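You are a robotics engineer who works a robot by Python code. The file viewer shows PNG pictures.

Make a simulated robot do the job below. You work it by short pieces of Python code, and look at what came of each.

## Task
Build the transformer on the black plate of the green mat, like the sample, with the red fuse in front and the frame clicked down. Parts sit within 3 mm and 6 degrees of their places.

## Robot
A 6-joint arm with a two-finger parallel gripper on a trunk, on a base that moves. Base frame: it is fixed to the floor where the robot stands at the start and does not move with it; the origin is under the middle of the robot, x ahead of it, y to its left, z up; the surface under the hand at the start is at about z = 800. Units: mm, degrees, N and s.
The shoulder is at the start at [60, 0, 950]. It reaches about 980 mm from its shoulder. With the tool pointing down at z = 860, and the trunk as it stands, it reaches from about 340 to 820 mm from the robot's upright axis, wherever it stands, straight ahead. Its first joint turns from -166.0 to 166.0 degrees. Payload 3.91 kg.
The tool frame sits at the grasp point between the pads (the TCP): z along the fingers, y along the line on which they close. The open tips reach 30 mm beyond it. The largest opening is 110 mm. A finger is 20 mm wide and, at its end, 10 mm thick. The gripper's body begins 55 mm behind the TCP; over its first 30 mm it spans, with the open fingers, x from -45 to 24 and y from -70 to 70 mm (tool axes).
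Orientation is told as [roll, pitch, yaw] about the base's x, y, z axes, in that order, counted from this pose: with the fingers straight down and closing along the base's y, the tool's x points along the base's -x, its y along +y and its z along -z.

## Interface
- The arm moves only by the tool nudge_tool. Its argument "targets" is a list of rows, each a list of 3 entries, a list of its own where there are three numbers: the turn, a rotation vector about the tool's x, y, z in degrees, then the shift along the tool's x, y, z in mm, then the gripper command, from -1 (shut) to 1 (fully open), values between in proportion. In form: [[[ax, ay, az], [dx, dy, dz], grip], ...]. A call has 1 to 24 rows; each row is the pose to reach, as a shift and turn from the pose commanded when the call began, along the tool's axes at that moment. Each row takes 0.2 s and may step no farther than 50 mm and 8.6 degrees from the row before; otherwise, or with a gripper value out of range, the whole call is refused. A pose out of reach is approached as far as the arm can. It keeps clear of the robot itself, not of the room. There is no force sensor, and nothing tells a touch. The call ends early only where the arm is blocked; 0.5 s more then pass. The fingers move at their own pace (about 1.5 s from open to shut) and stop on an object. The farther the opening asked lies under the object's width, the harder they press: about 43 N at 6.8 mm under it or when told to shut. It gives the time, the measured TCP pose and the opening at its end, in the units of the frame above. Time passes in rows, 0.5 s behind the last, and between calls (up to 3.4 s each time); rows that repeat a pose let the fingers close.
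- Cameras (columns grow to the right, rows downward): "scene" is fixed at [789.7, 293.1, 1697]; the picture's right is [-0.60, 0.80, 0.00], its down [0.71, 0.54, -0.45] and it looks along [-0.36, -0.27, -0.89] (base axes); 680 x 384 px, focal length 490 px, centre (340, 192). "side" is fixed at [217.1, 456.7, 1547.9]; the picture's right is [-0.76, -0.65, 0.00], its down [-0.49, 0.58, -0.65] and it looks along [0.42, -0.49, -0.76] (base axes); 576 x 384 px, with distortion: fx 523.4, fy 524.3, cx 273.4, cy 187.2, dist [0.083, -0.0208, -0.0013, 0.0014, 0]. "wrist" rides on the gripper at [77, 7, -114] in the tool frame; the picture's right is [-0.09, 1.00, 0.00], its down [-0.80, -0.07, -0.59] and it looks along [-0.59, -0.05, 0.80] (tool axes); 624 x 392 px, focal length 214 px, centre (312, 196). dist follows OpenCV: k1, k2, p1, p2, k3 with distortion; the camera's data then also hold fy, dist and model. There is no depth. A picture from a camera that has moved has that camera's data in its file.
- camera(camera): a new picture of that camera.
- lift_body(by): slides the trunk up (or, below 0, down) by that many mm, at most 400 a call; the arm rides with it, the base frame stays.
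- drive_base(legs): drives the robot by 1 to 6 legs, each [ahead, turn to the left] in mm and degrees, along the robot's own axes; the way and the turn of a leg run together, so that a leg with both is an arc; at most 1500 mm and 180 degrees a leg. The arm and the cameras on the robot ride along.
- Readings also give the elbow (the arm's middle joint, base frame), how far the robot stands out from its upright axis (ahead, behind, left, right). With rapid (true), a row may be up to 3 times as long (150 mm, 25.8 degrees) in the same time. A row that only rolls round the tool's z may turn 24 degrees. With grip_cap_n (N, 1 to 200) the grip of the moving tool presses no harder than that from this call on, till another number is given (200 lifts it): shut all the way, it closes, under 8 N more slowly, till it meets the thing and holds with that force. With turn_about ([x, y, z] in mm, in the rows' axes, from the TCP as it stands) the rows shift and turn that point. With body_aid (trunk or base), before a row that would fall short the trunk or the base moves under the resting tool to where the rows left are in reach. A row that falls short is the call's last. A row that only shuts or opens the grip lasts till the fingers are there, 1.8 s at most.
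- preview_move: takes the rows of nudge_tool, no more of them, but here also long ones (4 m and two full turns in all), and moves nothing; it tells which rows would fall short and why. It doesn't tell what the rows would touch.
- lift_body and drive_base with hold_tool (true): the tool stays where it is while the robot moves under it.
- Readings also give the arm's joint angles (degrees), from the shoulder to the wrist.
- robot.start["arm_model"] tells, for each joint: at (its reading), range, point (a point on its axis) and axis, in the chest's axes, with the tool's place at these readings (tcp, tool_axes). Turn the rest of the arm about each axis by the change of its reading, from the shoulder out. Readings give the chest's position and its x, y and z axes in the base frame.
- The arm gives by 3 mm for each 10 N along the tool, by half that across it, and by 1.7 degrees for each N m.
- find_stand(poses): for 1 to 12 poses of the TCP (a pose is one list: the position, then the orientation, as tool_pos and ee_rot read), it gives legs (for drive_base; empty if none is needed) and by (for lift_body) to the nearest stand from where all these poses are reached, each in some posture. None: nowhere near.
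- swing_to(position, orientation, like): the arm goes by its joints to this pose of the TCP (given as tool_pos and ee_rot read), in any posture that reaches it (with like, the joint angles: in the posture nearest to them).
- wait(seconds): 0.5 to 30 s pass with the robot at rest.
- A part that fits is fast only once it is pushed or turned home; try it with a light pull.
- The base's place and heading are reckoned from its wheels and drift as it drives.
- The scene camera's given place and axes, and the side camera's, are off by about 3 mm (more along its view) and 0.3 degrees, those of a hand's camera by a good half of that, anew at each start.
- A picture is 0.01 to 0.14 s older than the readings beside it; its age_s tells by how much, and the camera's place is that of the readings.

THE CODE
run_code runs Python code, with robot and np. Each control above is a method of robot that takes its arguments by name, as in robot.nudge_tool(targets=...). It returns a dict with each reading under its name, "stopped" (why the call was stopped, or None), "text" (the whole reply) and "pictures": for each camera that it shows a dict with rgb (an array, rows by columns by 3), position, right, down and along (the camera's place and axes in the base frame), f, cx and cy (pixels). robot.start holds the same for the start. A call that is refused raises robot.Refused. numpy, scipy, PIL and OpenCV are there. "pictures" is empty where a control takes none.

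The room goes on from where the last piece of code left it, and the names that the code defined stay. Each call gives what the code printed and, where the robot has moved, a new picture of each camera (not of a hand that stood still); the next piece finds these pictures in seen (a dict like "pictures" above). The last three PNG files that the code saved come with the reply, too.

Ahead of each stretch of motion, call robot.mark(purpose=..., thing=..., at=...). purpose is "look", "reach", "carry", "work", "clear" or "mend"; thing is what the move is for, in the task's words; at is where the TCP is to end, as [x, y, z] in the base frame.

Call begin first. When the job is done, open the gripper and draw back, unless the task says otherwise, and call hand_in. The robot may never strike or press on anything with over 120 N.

Request:
begin()

```text
The code runs in /workdir/runs/start0.
clock: 0.0
tool_pos: [412.4, -100.6, 1078.7]
ee_rot: [0.0, 0.0, 0.0]
gripper_width: 110.2
joint angles: [15.9, -5.3, 0.0, 111.6, 0.0, 73.7, -15.9]
elbow: [60.8, 1.7, 1352.1]
trunk travel left (down, up): [-375.0, 235.0]
robot x, y, heading: [-1.8, -1.4, -0.1]
stands out: [461.0, 260.0, 263.0, 263.0]
chest position: [0.5, -0.2, 949.7]
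chest axes: [[1.0, 0.0, 0.0], [0.0, 1.0, 0.0], [0.0, 0.0, 1.0]]
at 0 s; pictures: scene, wrist, side
```

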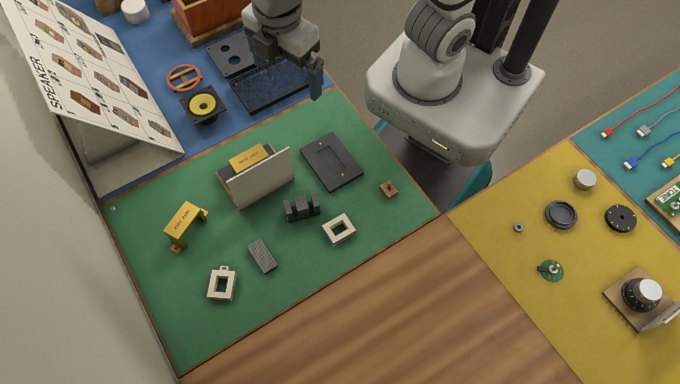

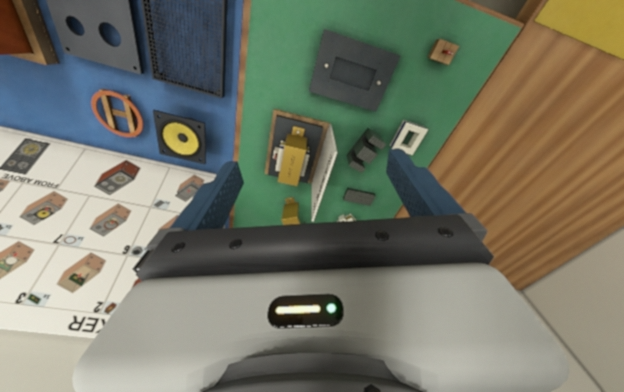

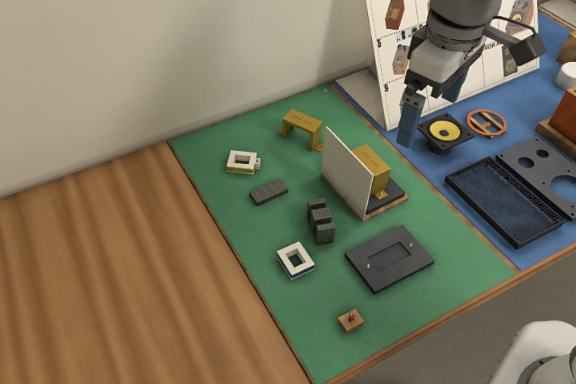

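```python
from PIL import Image
import cv2, os
print(robot.start.keys())
P=robot.start['pictures']
for k,v in P.items():
    print(k,{a:(b if a!='rgb' else b.shape) for a,b in v.items()})
print(robot.start['arm_model'])
def crop(p,box,s,name):
    im=Image.fromarray(p['rgb'] if isinstance(p,dict) else p).crop(box)
    im=im.resize((int(im.width*s),int(im.height*s)),Image.BICUBIC); im.save(name); 
crop(P['scene'],(150,110,420,320),5,'a.png')
crop(P['side'],(210,90,450,345),5,'b.png')
crop(P['wrist'],(240,10,480,240),5,'c.png')
```

```text
dict_keys(['stopped', 'text', 'clock', 'tool_pos', 'ee_rot', 'gripper_width', 'joint angles', 'elbow', 'trunk travel left (down, up)', 'robot x, y, heading', 'stands out', 'chest position', 'chest axes', 'pictures', 'arm_model'])
scene {'position': array([ 789.7,  293.1, 1697. ]), 'right': array([-0.6015,  0.7989,  0.    ]), 'down': array([ 0.7137,  0.5373, -0.4494]), 'along': array([-0.359 , -0.2703, -0.8933]), 'f': 490.1, 'cx': 340.0, 'cy': 192.0, 'age_s': 0.099, 'rgb': (384, 680, 3)}
wrist {'position': array([ 334.9,  -93.9, 1194.3]), 'right': array([8.96e-02, 9.96e-01, 9.00e-04]), 'down': array([ 0.8003, -0.0726,  0.5952]), 'along': array([ 0.5929, -0.0526, -0.8036]), 'f': 214.3, 'cx': 312.0, 'cy': 196.0, 'age_s': 0.127, 'rgb': (392, 624, 3)}
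side {'position': array([ 217.1,  456.7, 1547.9]), 'right': array([-0.7583, -0.6519,  0.    ]), 'down': array([-0.4946,  0.5753, -0.6515]), 'along': array([ 0.4247, -0.494 , -0.7587]), 'f': 523.4, 'cx': 273.4, 'cy': 187.2, 'fy': 524.3, 'dist': array([ 0.083 , -0.0208, -0.0013,  0.0014,  0.    ]), 'model': 'radial', 'age_s': 0.127, 'rgb': (384, 576, 3)}
{'at': [15.9, -5.28, 0.0, 111.58, -0.01, 73.7, -15.9], 'range': [[-164.0, 164.0], [-84.0, 118.0], [0.0, 0.0], [2.0, 147.0], [-164.0, 164.0], [-115.0, 115.0], [-172.0, 172.0]], 'point': [[60.0, 0.0, -159.8], [60.0, 0.0, 0.2], [49.3, 3.0, 119.6], [60.7, -0.2, 401.9], [180.2, -34.3, 405.0], [412.5, -100.4, 334.4], [412.5, -100.5, 264.4]], 'axis': [[0.0, 0.0, -1.0], [0.274, 0.9617, 0.0], [0.0, 0.0, 0.0], [0.274, 0.9617, 0.0], [0.9231, -0.2629, -0.2806], [0.2739, 0.9617, -0.0001], [0.0001, -0.0001, -1.0]], 'slides': [False, False, False, False, False, False, False], 'tcp': [412.5, -100.5, 129.4], 'tool_axes': [[-1.0, 0.0, -0.0001], [0.0, 1.0, -0.0001], [0.0001, -0.0001, -1.0]]}
at 0 s; pictures: a.png, b.png, c.png
```

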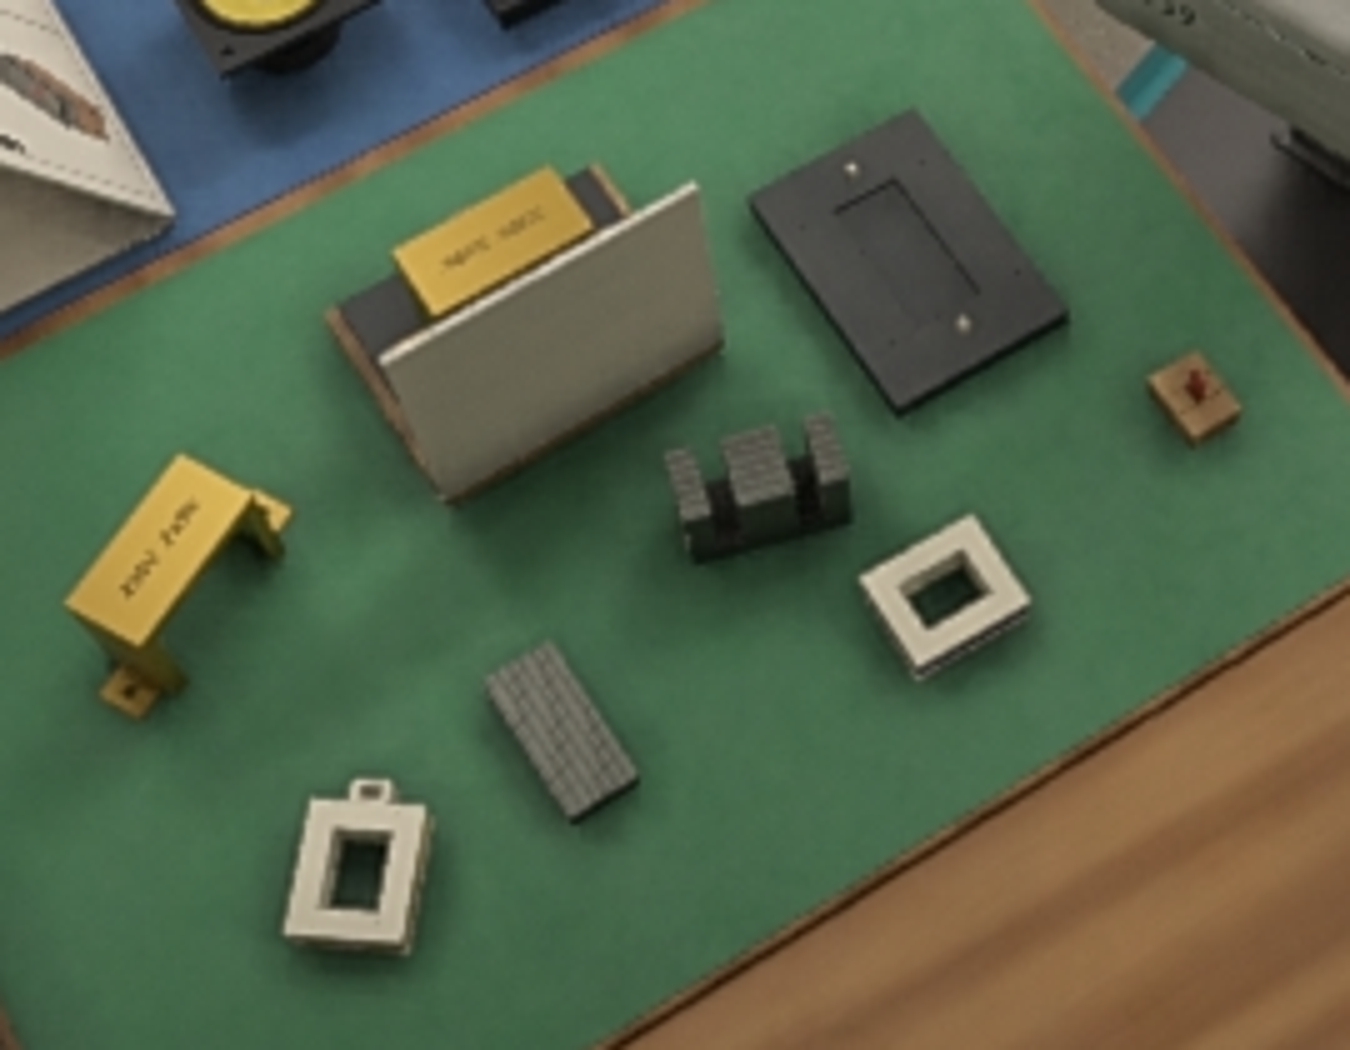

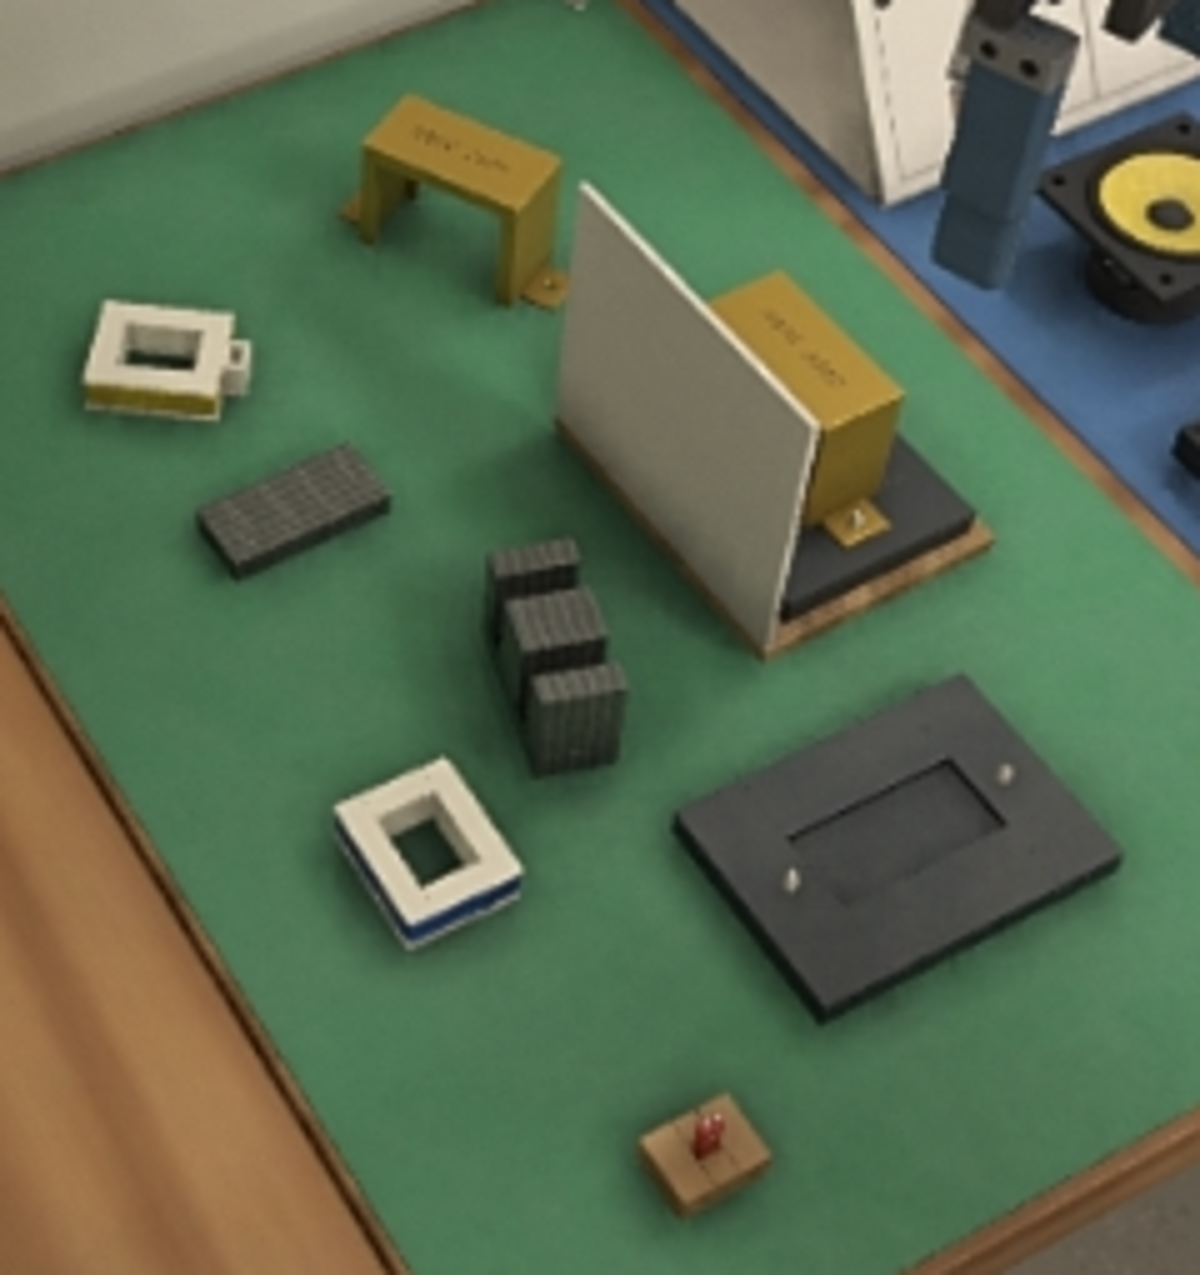

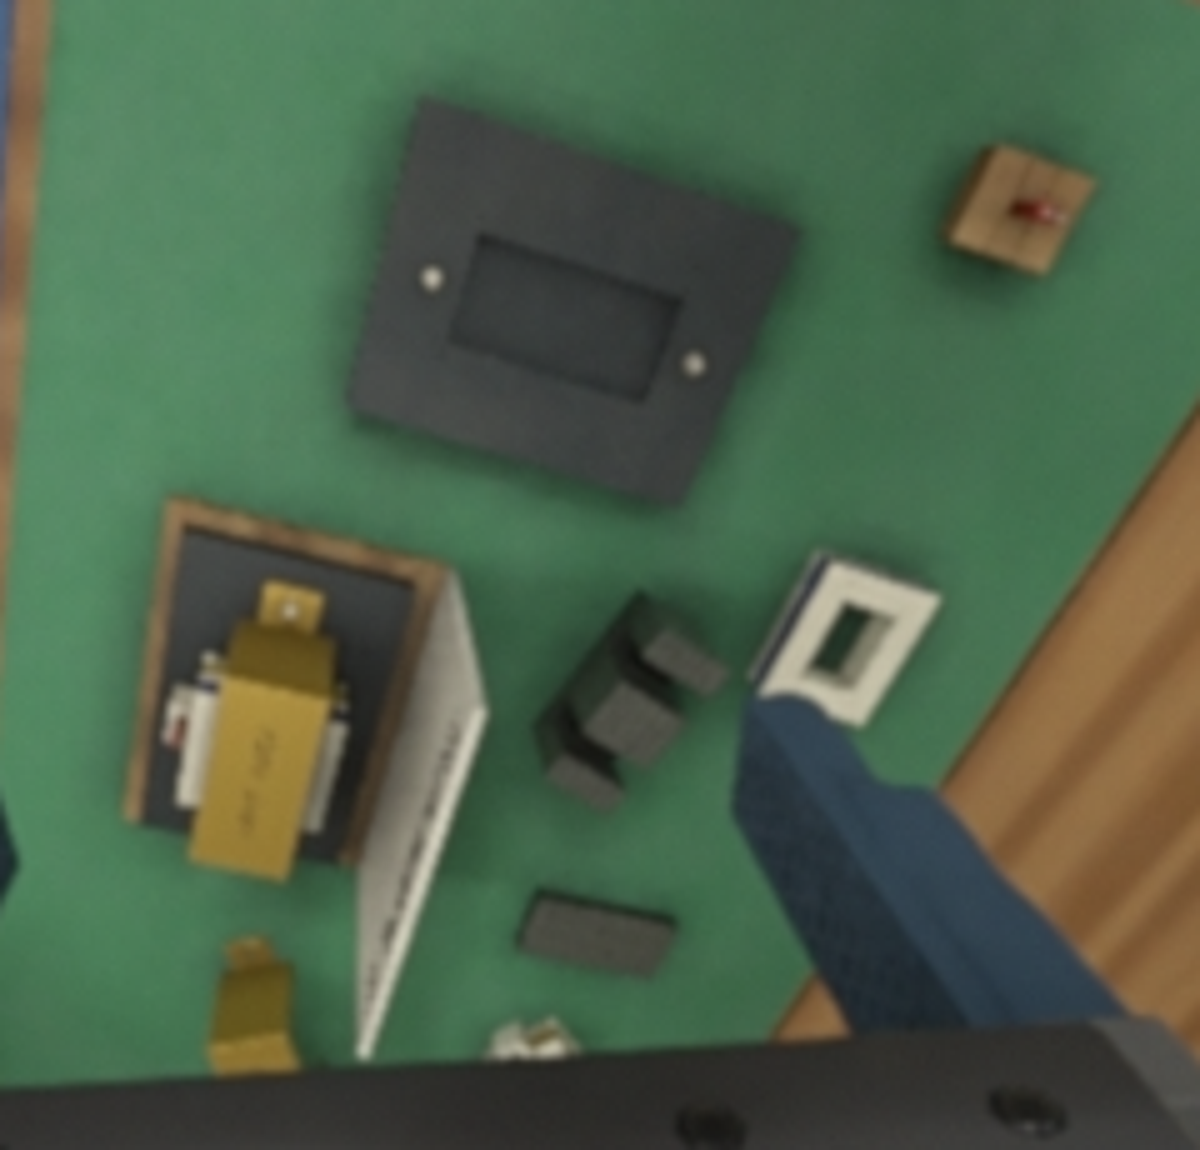

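```python
from scipy.spatial.transform import Rotation as Rot
from scipy.optimize import least_squares
def camR(p): return np.array([p['right'],p['down'],p['along']],float)
def proj(p,X):
    X=np.atleast_2d(np.array(X,float)); c=(X-np.array(p['position']))@camR(p).T
    x=c[:,0]/c[:,2]; y=c[:,1]/c[:,2]
    if 'dist' in p:
        k1,k2,p1,p2,k3=p['dist']; r2=x*x+y*y; f=1+k1*r2+k2*r2**2+k3*r2**3
        x,y=x*f+2*p1*x*y+p2*(r2+2*x*x), y*f+p1*(r2+2*y*y)+2*p2*x*y
    return np.c_[p['f']*x+p['cx'], p.get('fy',p['f'])*y+p['cy']]
def ray(p,uv):
    x=(uv[0]-p['cx'])/p['f']; y=(uv[1]-p['cy'])/p.get('fy',p['f'])
    if 'dist' in p:
        q=cv2.undistortPoints(np.array([[[x,y]]],float),np.eye(3),np.array(p['dist'],float))[0,0]; x,y=q
    d=np.array([x,y,1.])@camR(p); return d/np.linalg.norm(d)
def onz(p,uv,z):
    d=ray(p,uv); o=np.array(p['position']); return o+d*(z-o[2])/d[2]
def tri(obs):
    A=np.zeros((3,3)); b=np.zeros(3)
    for p,uv in obs:
        d=ray(p,uv); M=np.eye(3)-np.outer(d,d); A+=M; b+=M@np.array(p['position'])
    X=np.linalg.solve(A,b)
    return X,[np.round(proj(p,X)[0]-uv,1) for p,uv in obs]
S0,D0,W0=P['scene'],P['side'],P['wrist']
a=lambda u,v:(S0,np.array([150+u/5,110+v/5]))
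b=lambda u,v:(D0,np.array([210+u/5,90+v/5]))
c=lambda u,v:(W0,np.array([240+u/5,10+v/5]))
np.set_printoptions(precision=1,suppress=True,linewidth=160)
pts={
'plate -x-y':[a(915,108),b(1122,853),c(422,98)],
'plate -x+y':[a(1069,311),b(824,1010),c(799,228)],
'plate +x+y':[a(899,403),b(675,820),c(680,505)],
'plate +x-y':[a(750,198),b(964,675),c(350,410)],
'pin -y':[a(852,168),b(1006,772),c(432,277)],
'pin +y':[a(963,322),b(792,878),c(694,363)],
'pocket -x-y':[a(897,180),b(1005,823),c(481,235)],
'pocket +x-y':[a(833,213),b(950,759),c(450,340)],
'fuse top':[a(1200,373),b(712,1120),c(1050,213)],
'card near':[a(695,185),b(815,428),c(485,712)],
'card far':[a(383,360),b(586,184),c(364,1055)],
'sframe':[a(551,166),b(903,395),c(217,675)],
'sframe2':[a(393,251),b(779,271),c(190,860)],
'frame1':[a(181,455),b(560,158)],
'frame2':[a(252,494),b(516,212)],
'frame3':[a(141,643),b(364,146)],
'frame4':[a(66,604),b(411,95)],
'blue1':[a(973,515),b(523,873),c(828,555)],
'blue2':[a(1031,598),b(414,925),c(942,597)],
'blue3':[a(920,667),b(335,808),c(860,727)],
'blue4':[a(860,580),b(443,757)],
'yel1':[a(312,798),b(234,313)],
'yel2':[a(427,806),b(217,391)],
'yel3':[a(404,944),b(84,381)],
'yel4':[a(285,934),b(106,300)],
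'I1':[a(551,641),b(390,495),c(530,900)],
'I2':[a(638,777),b(236,560),c(675,925)],
'I3':[a(572,815),b(198,513),c(657,977)],
'I4':[a(485,681),b(346,445),c(517,945)],
'E1':[a(828,414),b(626,690)],
'E2':[a(849,476),b(537,704)],
'E3':[a(685,519),b(491,553)],
'E4':[a(665,455),b(574,539)],
}
for k,o in pts.items():
    X,r=tri(o); print(k,X,r)
```

```text
plate -x-y [326.6 -75.1 810.8] [array([-0.2,  0.1]), array([-0.5, -0.3]), array([ 0.1, -1.1])]
plate -x+y [367.7  36.4 809.7] [array([-0.2,  0.3]), array([-0.1, -0.4]), array([ 0.4, -0.9])]
plate +x+y [444.7   7.6 810.3] [array([0.1, 0.8]), array([ 0.3, -1.2]), array([ 0.4, -1.2])]
plate +x-y [ 404.4 -103.3  811.6] [array([-0.2, -0.2]), array([-1. , -0.4]), array([-0.1, -1.2])]
pin -y [370.  -74.8 816.8] [array([-0. ,  0.3]), array([-0. , -0.5]), array([ 0.1, -0.7])]
pin +y [400.7   6.5 816.2] [array([-0.1,  0.2]), array([-0.2, -0.3]), array([ 0.2, -0.6])]
pocket -x-y [360.8 -59.1 812.2] [array([-0.4, -0.1]), array([-0.4, -0.1]), array([ 0.3, -0.9])]
pocket +x-y [388.5 -70.3 810.9] [array([ 0.2, -0.1]), array([-0.5, -0.2]), array([-0.3, -0.3])]
fuse top [368.6 100.3 829.2] [array([-0.3,  0.3]), array([-0.2, -0.4]), array([ 0.6, -1.1])]
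card near [462.1 -71.2 925.4] [array([0.1, 0.2]), array([-0.2, -0.6]), array([-0.1, -0.6])]
card far [ 585.2 -114.3  925.5] [array([-0.3, -0.2]), array([-0.2, -0.3]), array([ 0.3, -0.5])]
sframe [ 467.5 -149.7  871.5] [array([-0.8,  0. ]), array([ 0.4, -0.2]), array([ 1. , -0.5])]
sframe2 [ 534.4 -171.1  873.6] [array([-0.4,  0.1]), array([ 0.3, -0.4]), array([ 0.6, -0.5])]
frame1 [ 643.  -184.2  854.7] [array([0. , 0.1]), array([ 0.1, -0. ])]
frame2 [ 638.4 -151.5  852.8] [array([0.2, 0.4]), array([ 0.3, -0.2])]
frame3 [ 706.5 -141.6  853.3] [array([0.1, 0.3]), array([ 0.2, -0.2])]
frame4 [ 711.9 -176.1  852.9] [array([-0.1, -0.1]), array([-0.1,  0.1])]
blue1 [467.4  60.6 813.5] [array([-0.5,  0.3]), array([0.6, 0.1]), array([ 0.6, -0.1])]
blue2 [482.9 101.  817.6] [array([-0.1,  0.2]), array([-0.5, -0.7]), array([ 0.3, -1. ])]
blue3 [531.6  82.8 816.4] [array([-0.7,  0.2]), array([-0.4, -0.8]), array([ 0.8, -1.3])]
blue4 [515.9  43.3 815.7] [array([0.1, 0.2]), array([ 0.2, -0.1])]
yel1 [708.3 -65.2 817.6] [array([0. , 0.1]), array([ 0.1, -0. ])]
yel2 [684.8 -28.9 818.9] [array([-0.1, -0.1]), array([-0.1,  0.1])]
yel3 [728.   -1.1 816.9] [array([-0.1, -0.1]), array([-0.1,  0.1])]
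yel4 [751.3 -37.9 817.1] [array([-0.,  0.]), array([-0.,  0.])]
I1 [607.6 -40.7 808.5] [array([-1.3,  0.3]), array([ 0.5, -0.5]), array([ 1.2, -0.9])]
I2 [628.5  22.3 809.7] [array([-0.9, -0. ]), array([0.3, 0.4]), array([ 0.7, -0.1])]
I3 [654.5  14.8 812.1] [array([-0. ,  0.3]), array([ 0.1, -0.6]), array([ 0.2, -0.5])]
I4 [634.5 -48.2 808.8] [array([-0.3,  0.5]), array([0.9, 0. ]), array([0.4, 0.1])]
E1 [476.1  -2.5 841.8] [array([0. , 0.1]), array([ 0.1, -0. ])]
E2 [493.7  22.3 844.8] [array([0.2, 0.5]), array([ 0.5, -0.3])]
E3 [545.1 -17.3 844.8] [array([0., 0.]), array([ 0., -0.])]
E4 [528.1 -42.  842.7] [array([-0.1, -0.1]), array([-0.2,  0.1])]
at 0 s; pictures: none, as the robot has not moved
```

```python
def rect(p,cx,cy,z,half,s,name=None,ang=0):
    # top view: up = +x rotated by ang, left=+y
    n=int(2*half*s); g=(np.arange(n)+.5)/s-half
    U,V=np.meshgrid(g,g); ca,sa=np.cos(np.radians(ang)),np.sin(np.radians(ang))
    X=cx+(-V)*ca-(-U)*sa; Y=cy+(-V)*sa+(-U)*ca
    uv=proj(p,np.c_[X.ravel(),Y.ravel(),np.full(X.size,z)])-0.5
    im=cv2.remap(p['rgb'],uv[:,0].reshape(n,n).astype('f4'),uv[:,1].reshape(n,n).astype('f4'),cv2.INTER_CUBIC)
    if name: Image.fromarray(im).save(name)
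    return im
crop(W0,(260,105,345,200),13,'a.png')
Image.fromarray(np.hstack([rect(S0,520,-150,800,350,1.3),rect(D0,520,-150,800,350,1.3)])).save('b.png')
ims=[np.array(Image.fromarray(p['rgb']).crop(bx).resize((600,600),Image.LANCZOS)) for p,bx in [(S0,(373,174,403,204)),(D0,(336,305,366,335)),(W0,(429,37,459,67))]]
Image.fromarray(np.hstack(ims)).save('c.png')
```

```text
at 0 s; pictures: a.png, b.png, c.png
```

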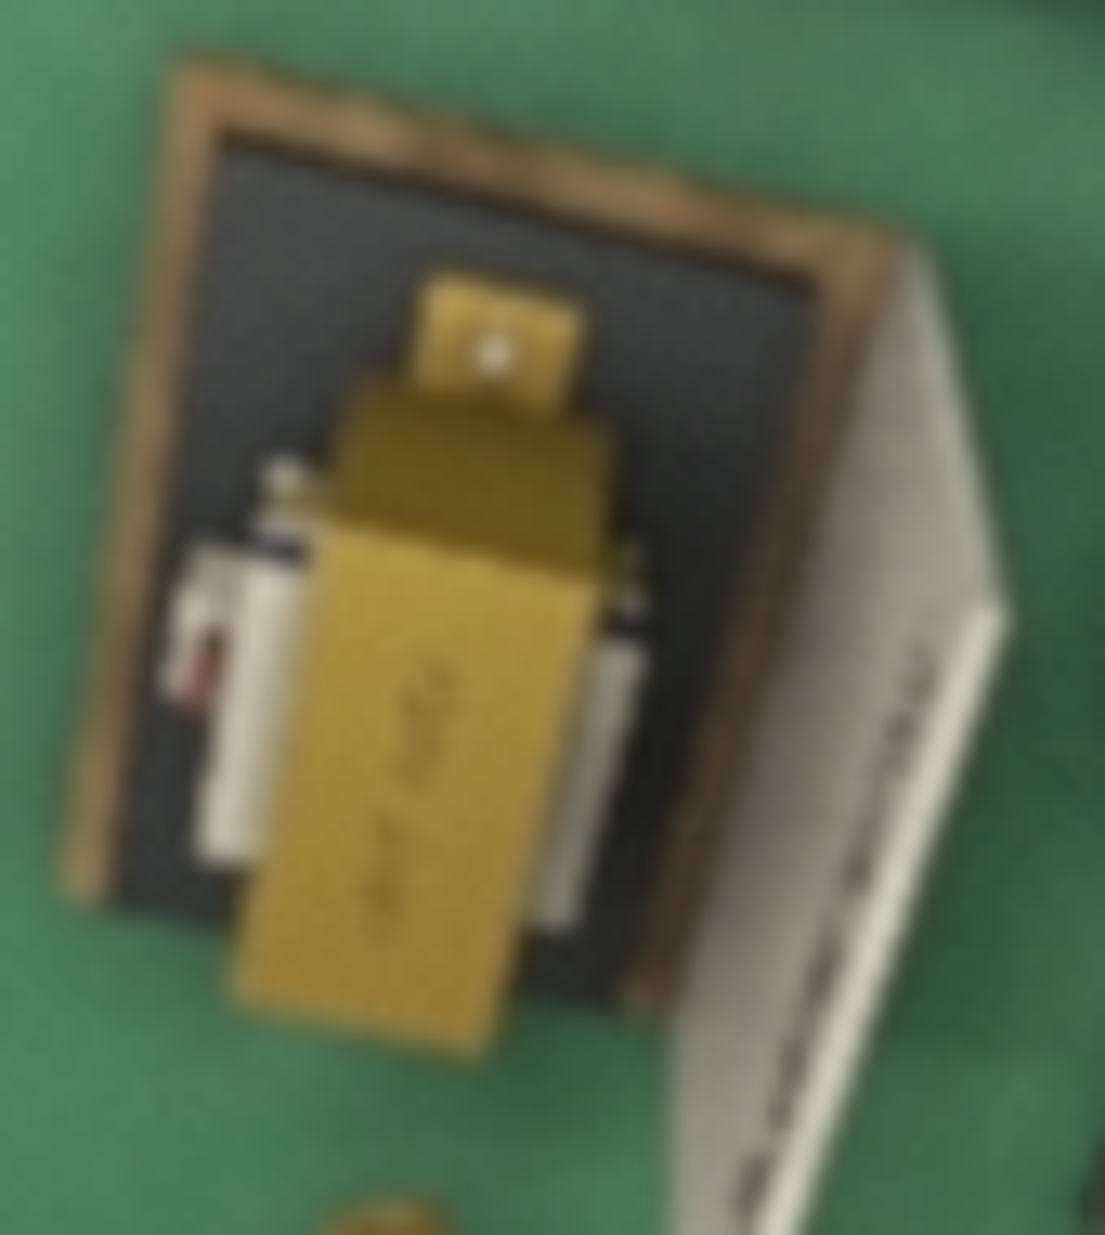

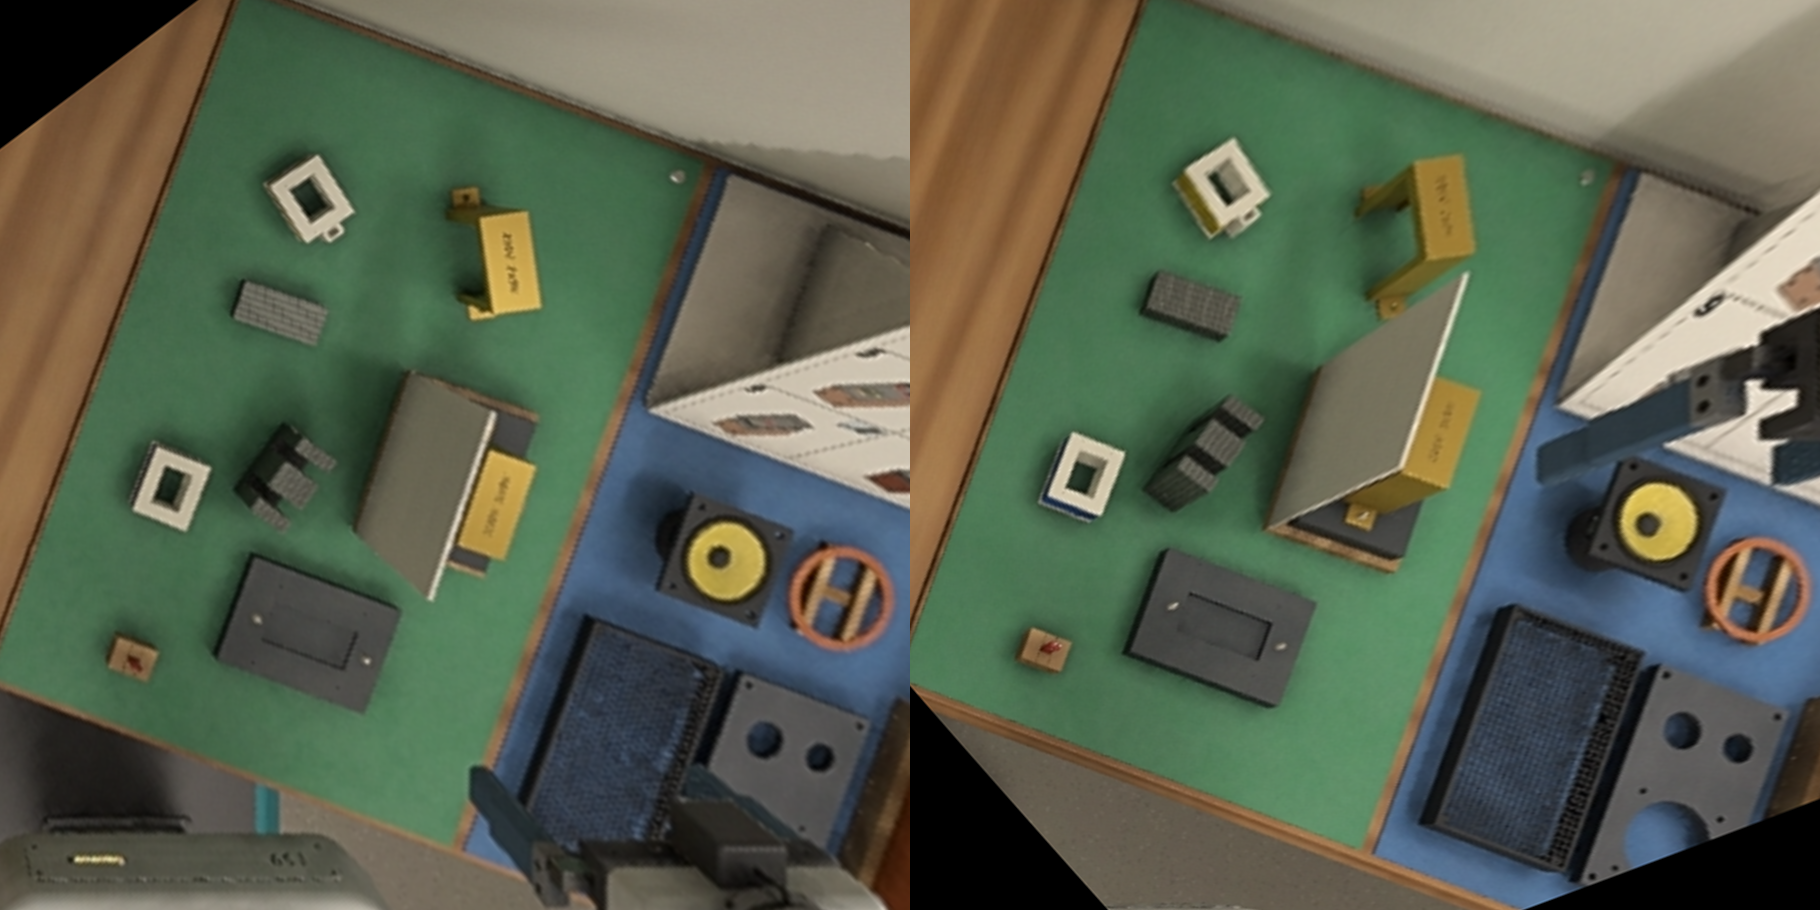

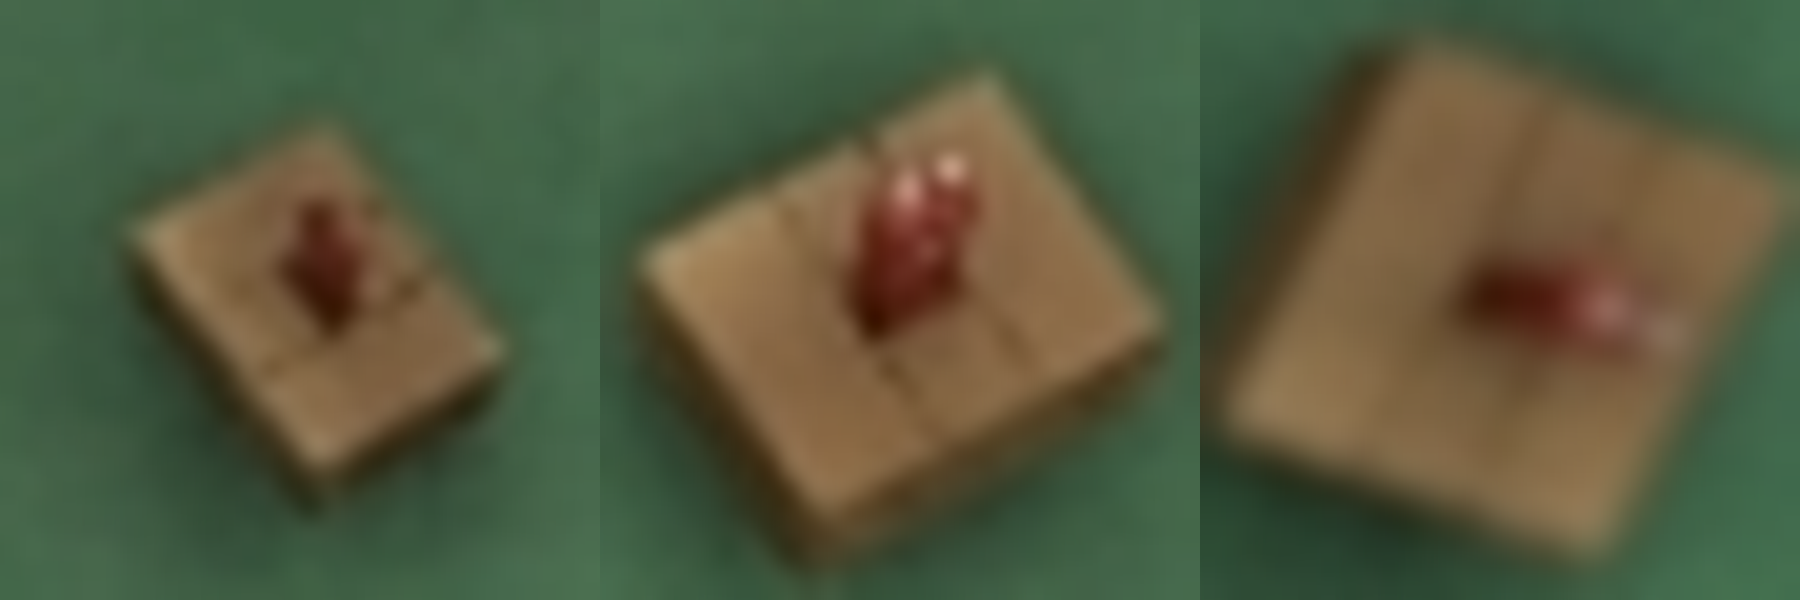

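```python
import time, pickle
from scipy.spatial.transform import Slerp
from scipy.interpolate import CubicSpline, PchipInterpolator
R0=np.diag([-1.,1,-1])
def Rof(rpy): return Rot.from_euler('xyz',rpy,degrees=True).as_matrix()@R0
def rpy(R): return Rot.from_matrix(R@R0).as_euler('xyz',degrees=True)
def Ryaw(yaw,tilt=0,side=0):
    # tilt>0: fingers lean forward (away from camera side)
    return Rot.from_euler('z',yaw,degrees=True).as_matrix()@Rot.from_euler('y',-tilt,degrees=True).as_matrix()@Rot.from_euler('x',side,degrees=True).as_matrix()@R0
st=robot.start
CMD={'p':np.array(st['tool_pos'],float),'R':Rof(st['ee_rot']),'w':110.}
Rt=Rof(st['ee_rot'])
camT=Rt.T@(W0['position']-np.array(st['tool_pos'])); camRt=camR(W0)@Rt
print(camT,np.round(camRt,4).tolist())
def wcam(p,R):
    M=camRt@R.T
    return dict(position=np.array(p)+R@camT,right=M[0],down=M[1],along=M[2],f=W0['f'],cx=W0['cx'],cy=W0['cy'])
def plan(wps,vmax=42,amax=7.5,blend=25,nmin=2):
    """wps: list of (pos,R,width or None). Smooth, corner-rounded path with eased ends."""
    Ps=[CMD['p']]; Rs=[CMD['R']]; Ws=[CMD['w']]
    for p,R,w in wps:
        Ps.append(np.array(p,float)); Rs.append(Rs[-1] if R is None else R); Ws.append(Ws[-1] if w is None else w)
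    Ps=np.array(Ps)
    RV=np.array([Rot.from_matrix(R@Rs[0].T).as_rotvec() for R in Rs])*180/np.pi
    Q=np.c_[Ps,RV,Ws]
    def cost(dq): return np.maximum(np.linalg.norm(dq[...,:3],axis=-1)/vmax,np.linalg.norm(dq[...,3:6],axis=-1)/amax)
    dense=[Q[0]]
    for i in range(1,len(Q)-1):
        l0=np.linalg.norm(Q[i,:3]-Q[i-1,:3]); l1=np.linalg.norm(Q[i+1,:3]-Q[i,:3])
        A=Q[i]+(Q[i-1]-Q[i])*min(.5,blend/max(l0,1e-6)); B=Q[i]+(Q[i+1]-Q[i])*min(.5,blend/max(l1,1e-6))
        for t in np.linspace(0,1,15): dense.append((1-t)**2*A+2*t*(1-t)*Q[i]+t*t*B)
    dense.append(Q[-1]); dense=np.array(dense)
    s=np.r_[0,np.cumsum(cost(np.diff(dense,axis=0))+1e-6)]; L=s[-1]
    n=max(nmin,int(np.ceil(L+1.6)))
    v=np.minimum(1,np.minimum((np.arange(n)+1)/2.2,(n-np.arange(n))/3.0)); ss=np.cumsum(v)/v.sum()*L
    while L/v.sum()>1.05:
        n+=1; v=np.minimum(1,np.minimum((np.arange(n)+1)/2.2,(n-np.arange(n))/3.0)); ss=np.cumsum(v)/v.sum()*L
    out=np.array([np.interp(ss,s,dense[:,k]) for k in range(7)]).T
    return [(q[:3],Rot.from_rotvec(np.radians(q[3:6])).as_matrix()@Rs[0],q[6]) for q in out]
def rows(path):
    return [[np.degrees(Rot.from_matrix(CMD['R'].T@R).as_rotvec()).tolist(),(CMD['R'].T@(np.array(p)-CMD['p'])).tolist(),float(np.clip(w/55-1,-1,1))] for p,R,w in path]
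LOG=[]
def run(path,**kw):
    for i in range(0,len(path),24):
        seg=path[i:i+24]
        r=robot.nudge_tool(targets=rows(seg),**kw)
        CMD['p'],CMD['R'],CMD['w']=np.array(seg[-1][0],float),seg[-1][1],seg[-1][2]
        if r['stopped']: print('STOPPED',r['text']); break
    global last; last=r
    print('cmd',CMD['p'],rpy(CMD['R']),'| is',r['tool_pos'],r['ee_rot'],'w',r['gripper_width'],'t',r['clock'])
    return r
def go(wps,kw={},**k): return run(plan(wps,**k),**kw)
U=np.array([.938,-.346,0]); V=np.array([.346,.938,0]); Z=np.array([0,0,1.])
pl=np.array([484,-205,965.]); Rl=Ryaw(68,18)
w=wcam(pl,Rl); print(w['position'])
print(proj(w,[[462,-71,925],[585,-114,925],[462,-71,805],[467,-150,872],[534,-171,873],[496,-172,830]]))
path=plan([(pl,Rl,90)]); print(len(path))
print(robot.preview_move(targets=rows(path))['text'])
for X in [(0,0),(52,112),(183,156),(100,200)]: print(X,onz(S0,X,800))
print(tri([(S0,np.array([185,153.])),(D0,np.array([387.,131]))]))
print(tri([(S0,np.array([201,103.])),(D0,np.array([444.,132])),(W0,np.array([180.,139]))]))
```

```text
[  77.5    6.7 -115.6] [[-0.0896, 0.996, -0.0009], [-0.8003, -0.0726, -0.5952], [-0.5929, -0.0526, 0.8036]]
[ 436.8 -304.  1051. ]
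[[379.1 215.5]
 [271.6 225.2]
 [362.3 146.5]
 [347.3 140.6]
 [283.1 150.7]
 [312.5 112.5]]
11
every row is in reach
(0, 0) [  512.9 -1001.3   800. ]
(52, 112) [ 656.2 -612.1  800. ]
(183, 156) [ 561.6 -296.7  800. ]
(100, 200) [ 737.1 -357.   800. ]
(array([ 555.4, -294.7,  804.6]), [array([0.1, 0.3]), array([ 0.3, -0.2])])
(array([ 454.9, -332.9,  837.9]), [array([0.4, 1.3]), array([ 1.3, -1.1]), array([ 0.2, -0.2])])
at 0 s; pictures: scene, wrist, side
```

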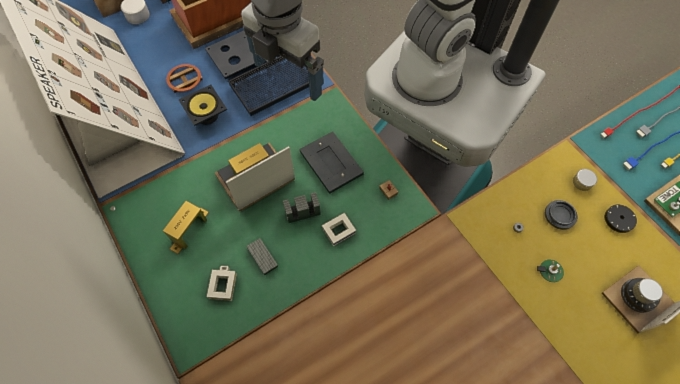

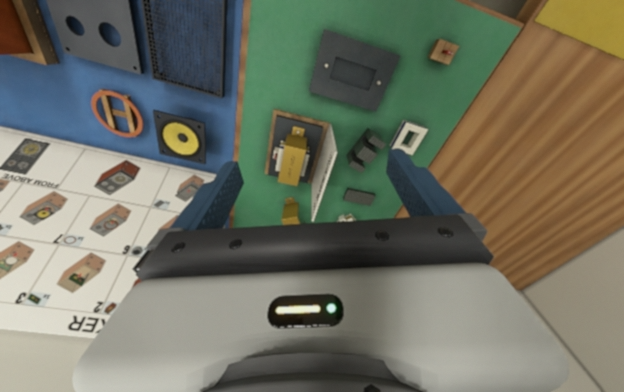

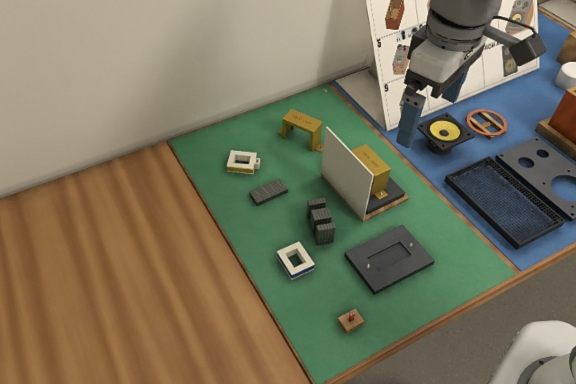

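```python
pl=np.array([487,-197,955.]); Rl=Ryaw(68,25)
w=wcam(pl,Rl); print(w['position'])
print(proj(w,[[462,-71,925],[585,-114,925],[462,-71,805],[467,-150,872],[534,-171,873],[496,-172,830]]))
robot.mark(purpose='look',thing='sample',at=pl.tolist())
r=go([(pl,Rl,90)])
print(r['text'])
PIC={'start':dict(P)}; POSE={'start':(np.array(st['tool_pos']),Rof(st['ee_rot']),st['gripper_width'])}
def snap(name,cams=('wrist','scene','side')):
    PIC[name]={}
    for cam in cams:
        q=robot.camera(camera=cam); PIC[name][cam]=q['pictures'][cam]
    POSE[name]=(np.array(last['tool_pos']),Rof(last['ee_rot']),last['gripper_width'])
    if 'tool_pos' in q: POSE[name]=(np.array(q['tool_pos']),Rof(q['ee_rot']),q['gripper_width'])
    return PIC[name]
s=snap('look')
print(POSE['look'][0],rpy(POSE['look'][1]))
crop(s['wrist'],(220,70,420,230),7,'a.png')
```

```text
[ 436.2 -304.9 1027. ]
[[380.3 207.6]
 [269.1 217.4]
 [364.  130.5]
 [348.9 129.6]
 [279.  140.6]
 [310.5  96.2]]
cmd [ 487. -197.  955.] [  0. -25.  68.] | is [487.6, -196.3, 954.4] [0.2, -25.0, 67.9] w 89.9 t 3.2
clock: 3.2
tool_pos: [487.6, -196.3, 954.4]
ee_rot: [0.2, -25.0, 67.9]
gripper_width: 89.9
joint angles: [35.1, 17.5, 0.0, 107.1, 27.2, 64.2, -117.0]
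elbow: [187.6, -90.7, 1319.6]
joints allow a turn about the tool's z of: [290.0, -50.0]
trunk travel left (down, up): [-375.0, 235.0]
robot x, y, heading: [-1.8, -1.4, -0.1]
stands out: [546.0, 260.0, 263.0, 343.0]
chest position: [0.6, -0.2, 949.7]
chest axes: [[1.0, 0.0, -0.0001], [0.0, 1.0, 0.0], [0.0001, 0.0, 1.0]]
[ 487.6 -196.3  954.4] [  0.2 -25.   67.9]
at 3 s; pictures: scene, wrist, side, a.png
```

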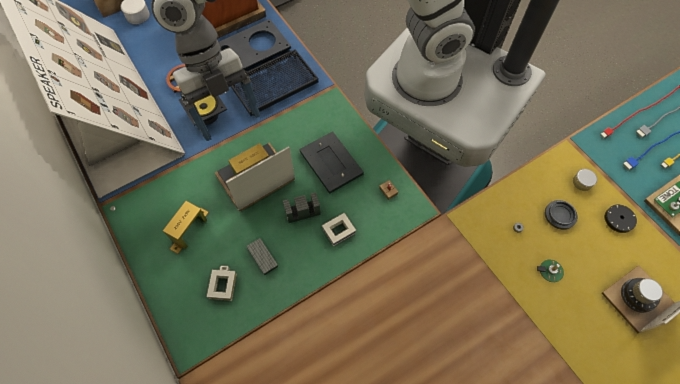

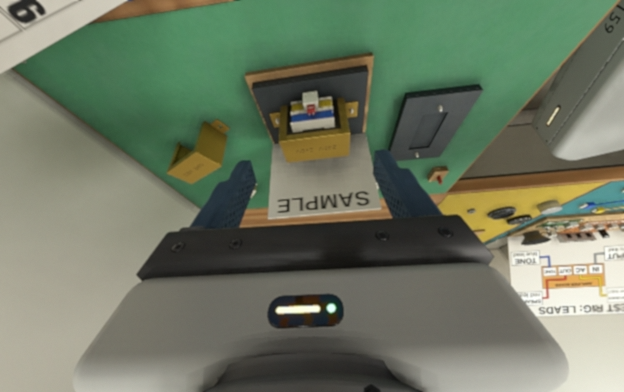

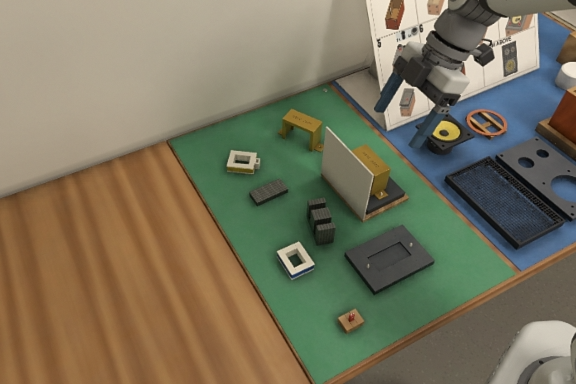

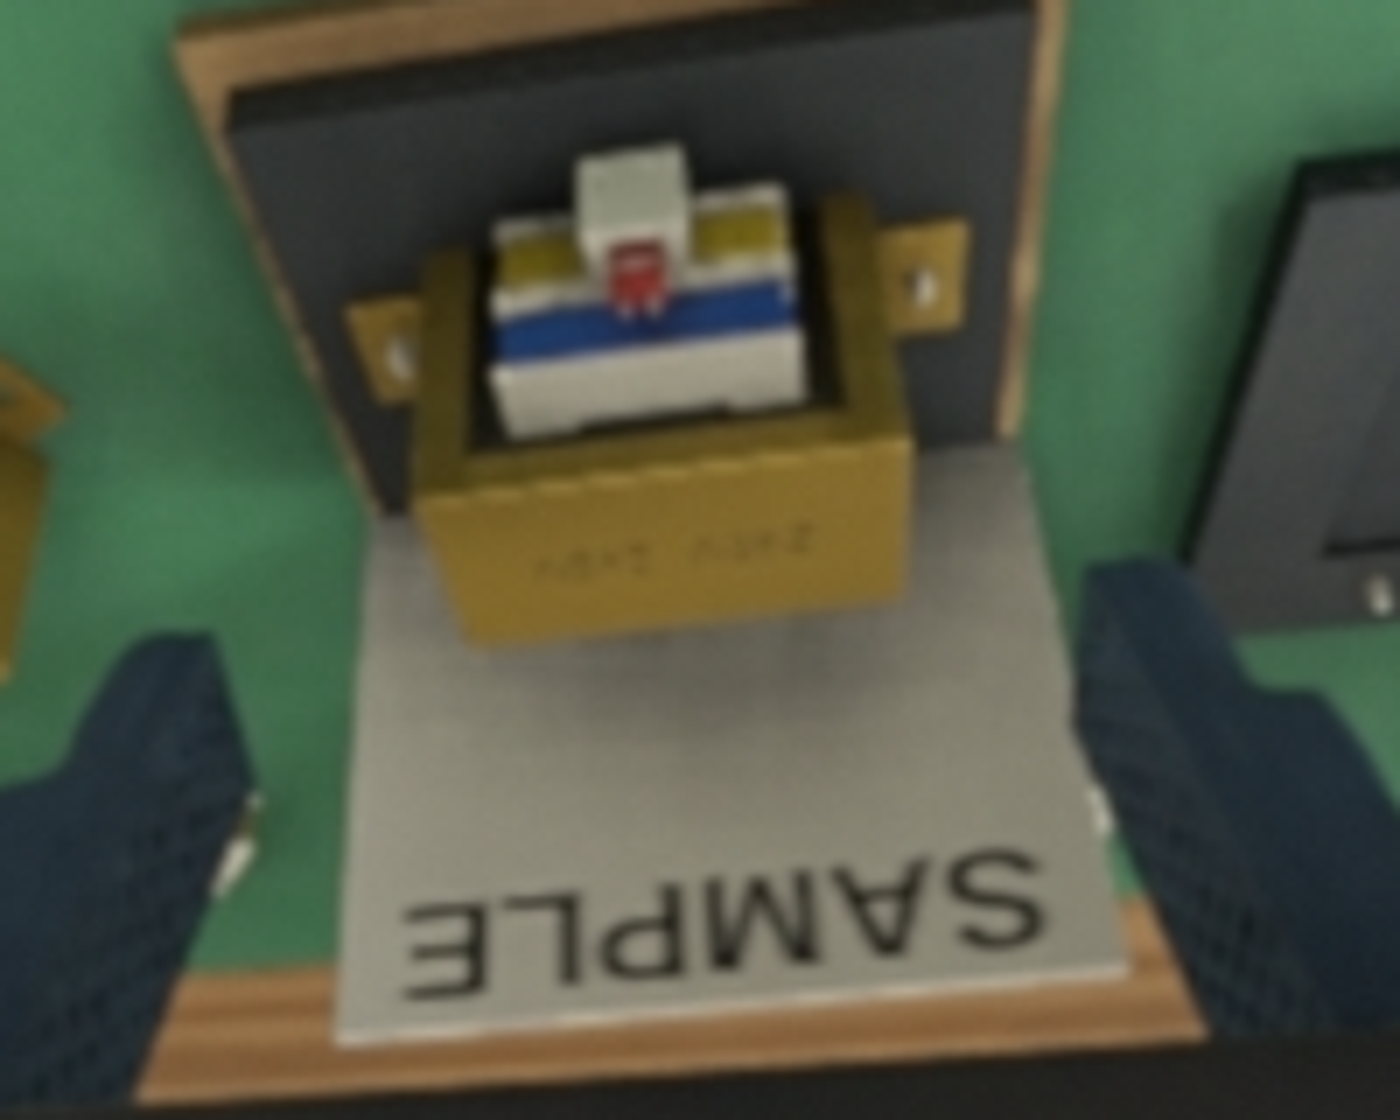

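```python
for k in ['start','look']:
    w=PIC[k]['wrist']; p,R,_=POSE[k]
    print(k,np.round(R.T@(w['position']-p),2).tolist(),np.round(camR(w)@R,4).tolist())
print(last.keys(), list(last['pictures'].keys()))
from scipy.ndimage import map_coordinates, gaussian_filter
def draw(p,segs,box,s,name=None,col=(255,0,255)):
    im=np.array(Image.fromarray(p['rgb']).crop(box).resize((int((box[2]-box[0])*s),int((box[3]-box[1])*s)),Image.BICUBIC))
    for A,B in segs:
        q=(proj(p,[A,B])-np.array(box[:2]))*s-.5
        if np.abs(q).max()<1e5: cv2.line(im,tuple(np.round(q[0]*16).astype(int).tolist()),tuple(np.round(q[1]*16).astype(int).tolist()),col,1,cv2.LINE_AA,4)
    if name: Image.fromarray(im).save(name)
    return im
def hcat(ims,name):
    h=max(i.shape[0] for i in ims); Image.fromarray(np.hstack([np.pad(i,((0,h-i.shape[0]),(0,4),(0,0))) for i in ims])).save(name)
def around(p,X,mm):
    c=proj(p,X)[0]; d=(np.array(X)-p['position'])@p['along']; h=mm*p['f']/d
    return tuple(int(round(v)) for v in (c[0]-h,c[1]-h,c[0]+h,c[1]+h))
def views(ps,X,mm,segs,name,size=620):
    ims=[]
    for p in ps:
        bx=around(p,X,mm); ims.append(draw(p,segs,bx,size/(bx[2]-bx[0])))
    hcat(ims,name)
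L=PIC['look']['wrist']
views([S0,D0,W0],[510,-10,825],55,[],'a.png')
views([S0,D0],[718,-33,810],50,[],'b.png',800)
crop(L,(280,80,345,140),18,'c.png')
im=Image.open('c.png').rotate(180); im.save('c.png')
```

```text
start [77.5, 6.7, -115.6] [[-0.0896, 0.996, -0.0009], [-0.8003, -0.0726, -0.5952], [-0.5929, -0.0526, 0.8036]]
look [77.39, 7.54, -114.4] [[-0.0901, 0.996, -0.0004], [-0.8009, -0.0728, -0.5944], [-0.592, -0.0533, 0.8042]]
dict_keys(['stopped', 'text', 'clock', 'tool_pos', 'ee_rot', 'gripper_width', 'joint angles', 'elbow', "joints allow a turn about the tool's z of", 'trunk travel left (down, up)', 'robot x, y, heading', 'stands out', 'chest position', 'chest axes', 'pictures']) []
at 3 s; pictures: a.png, b.png, c.png
```

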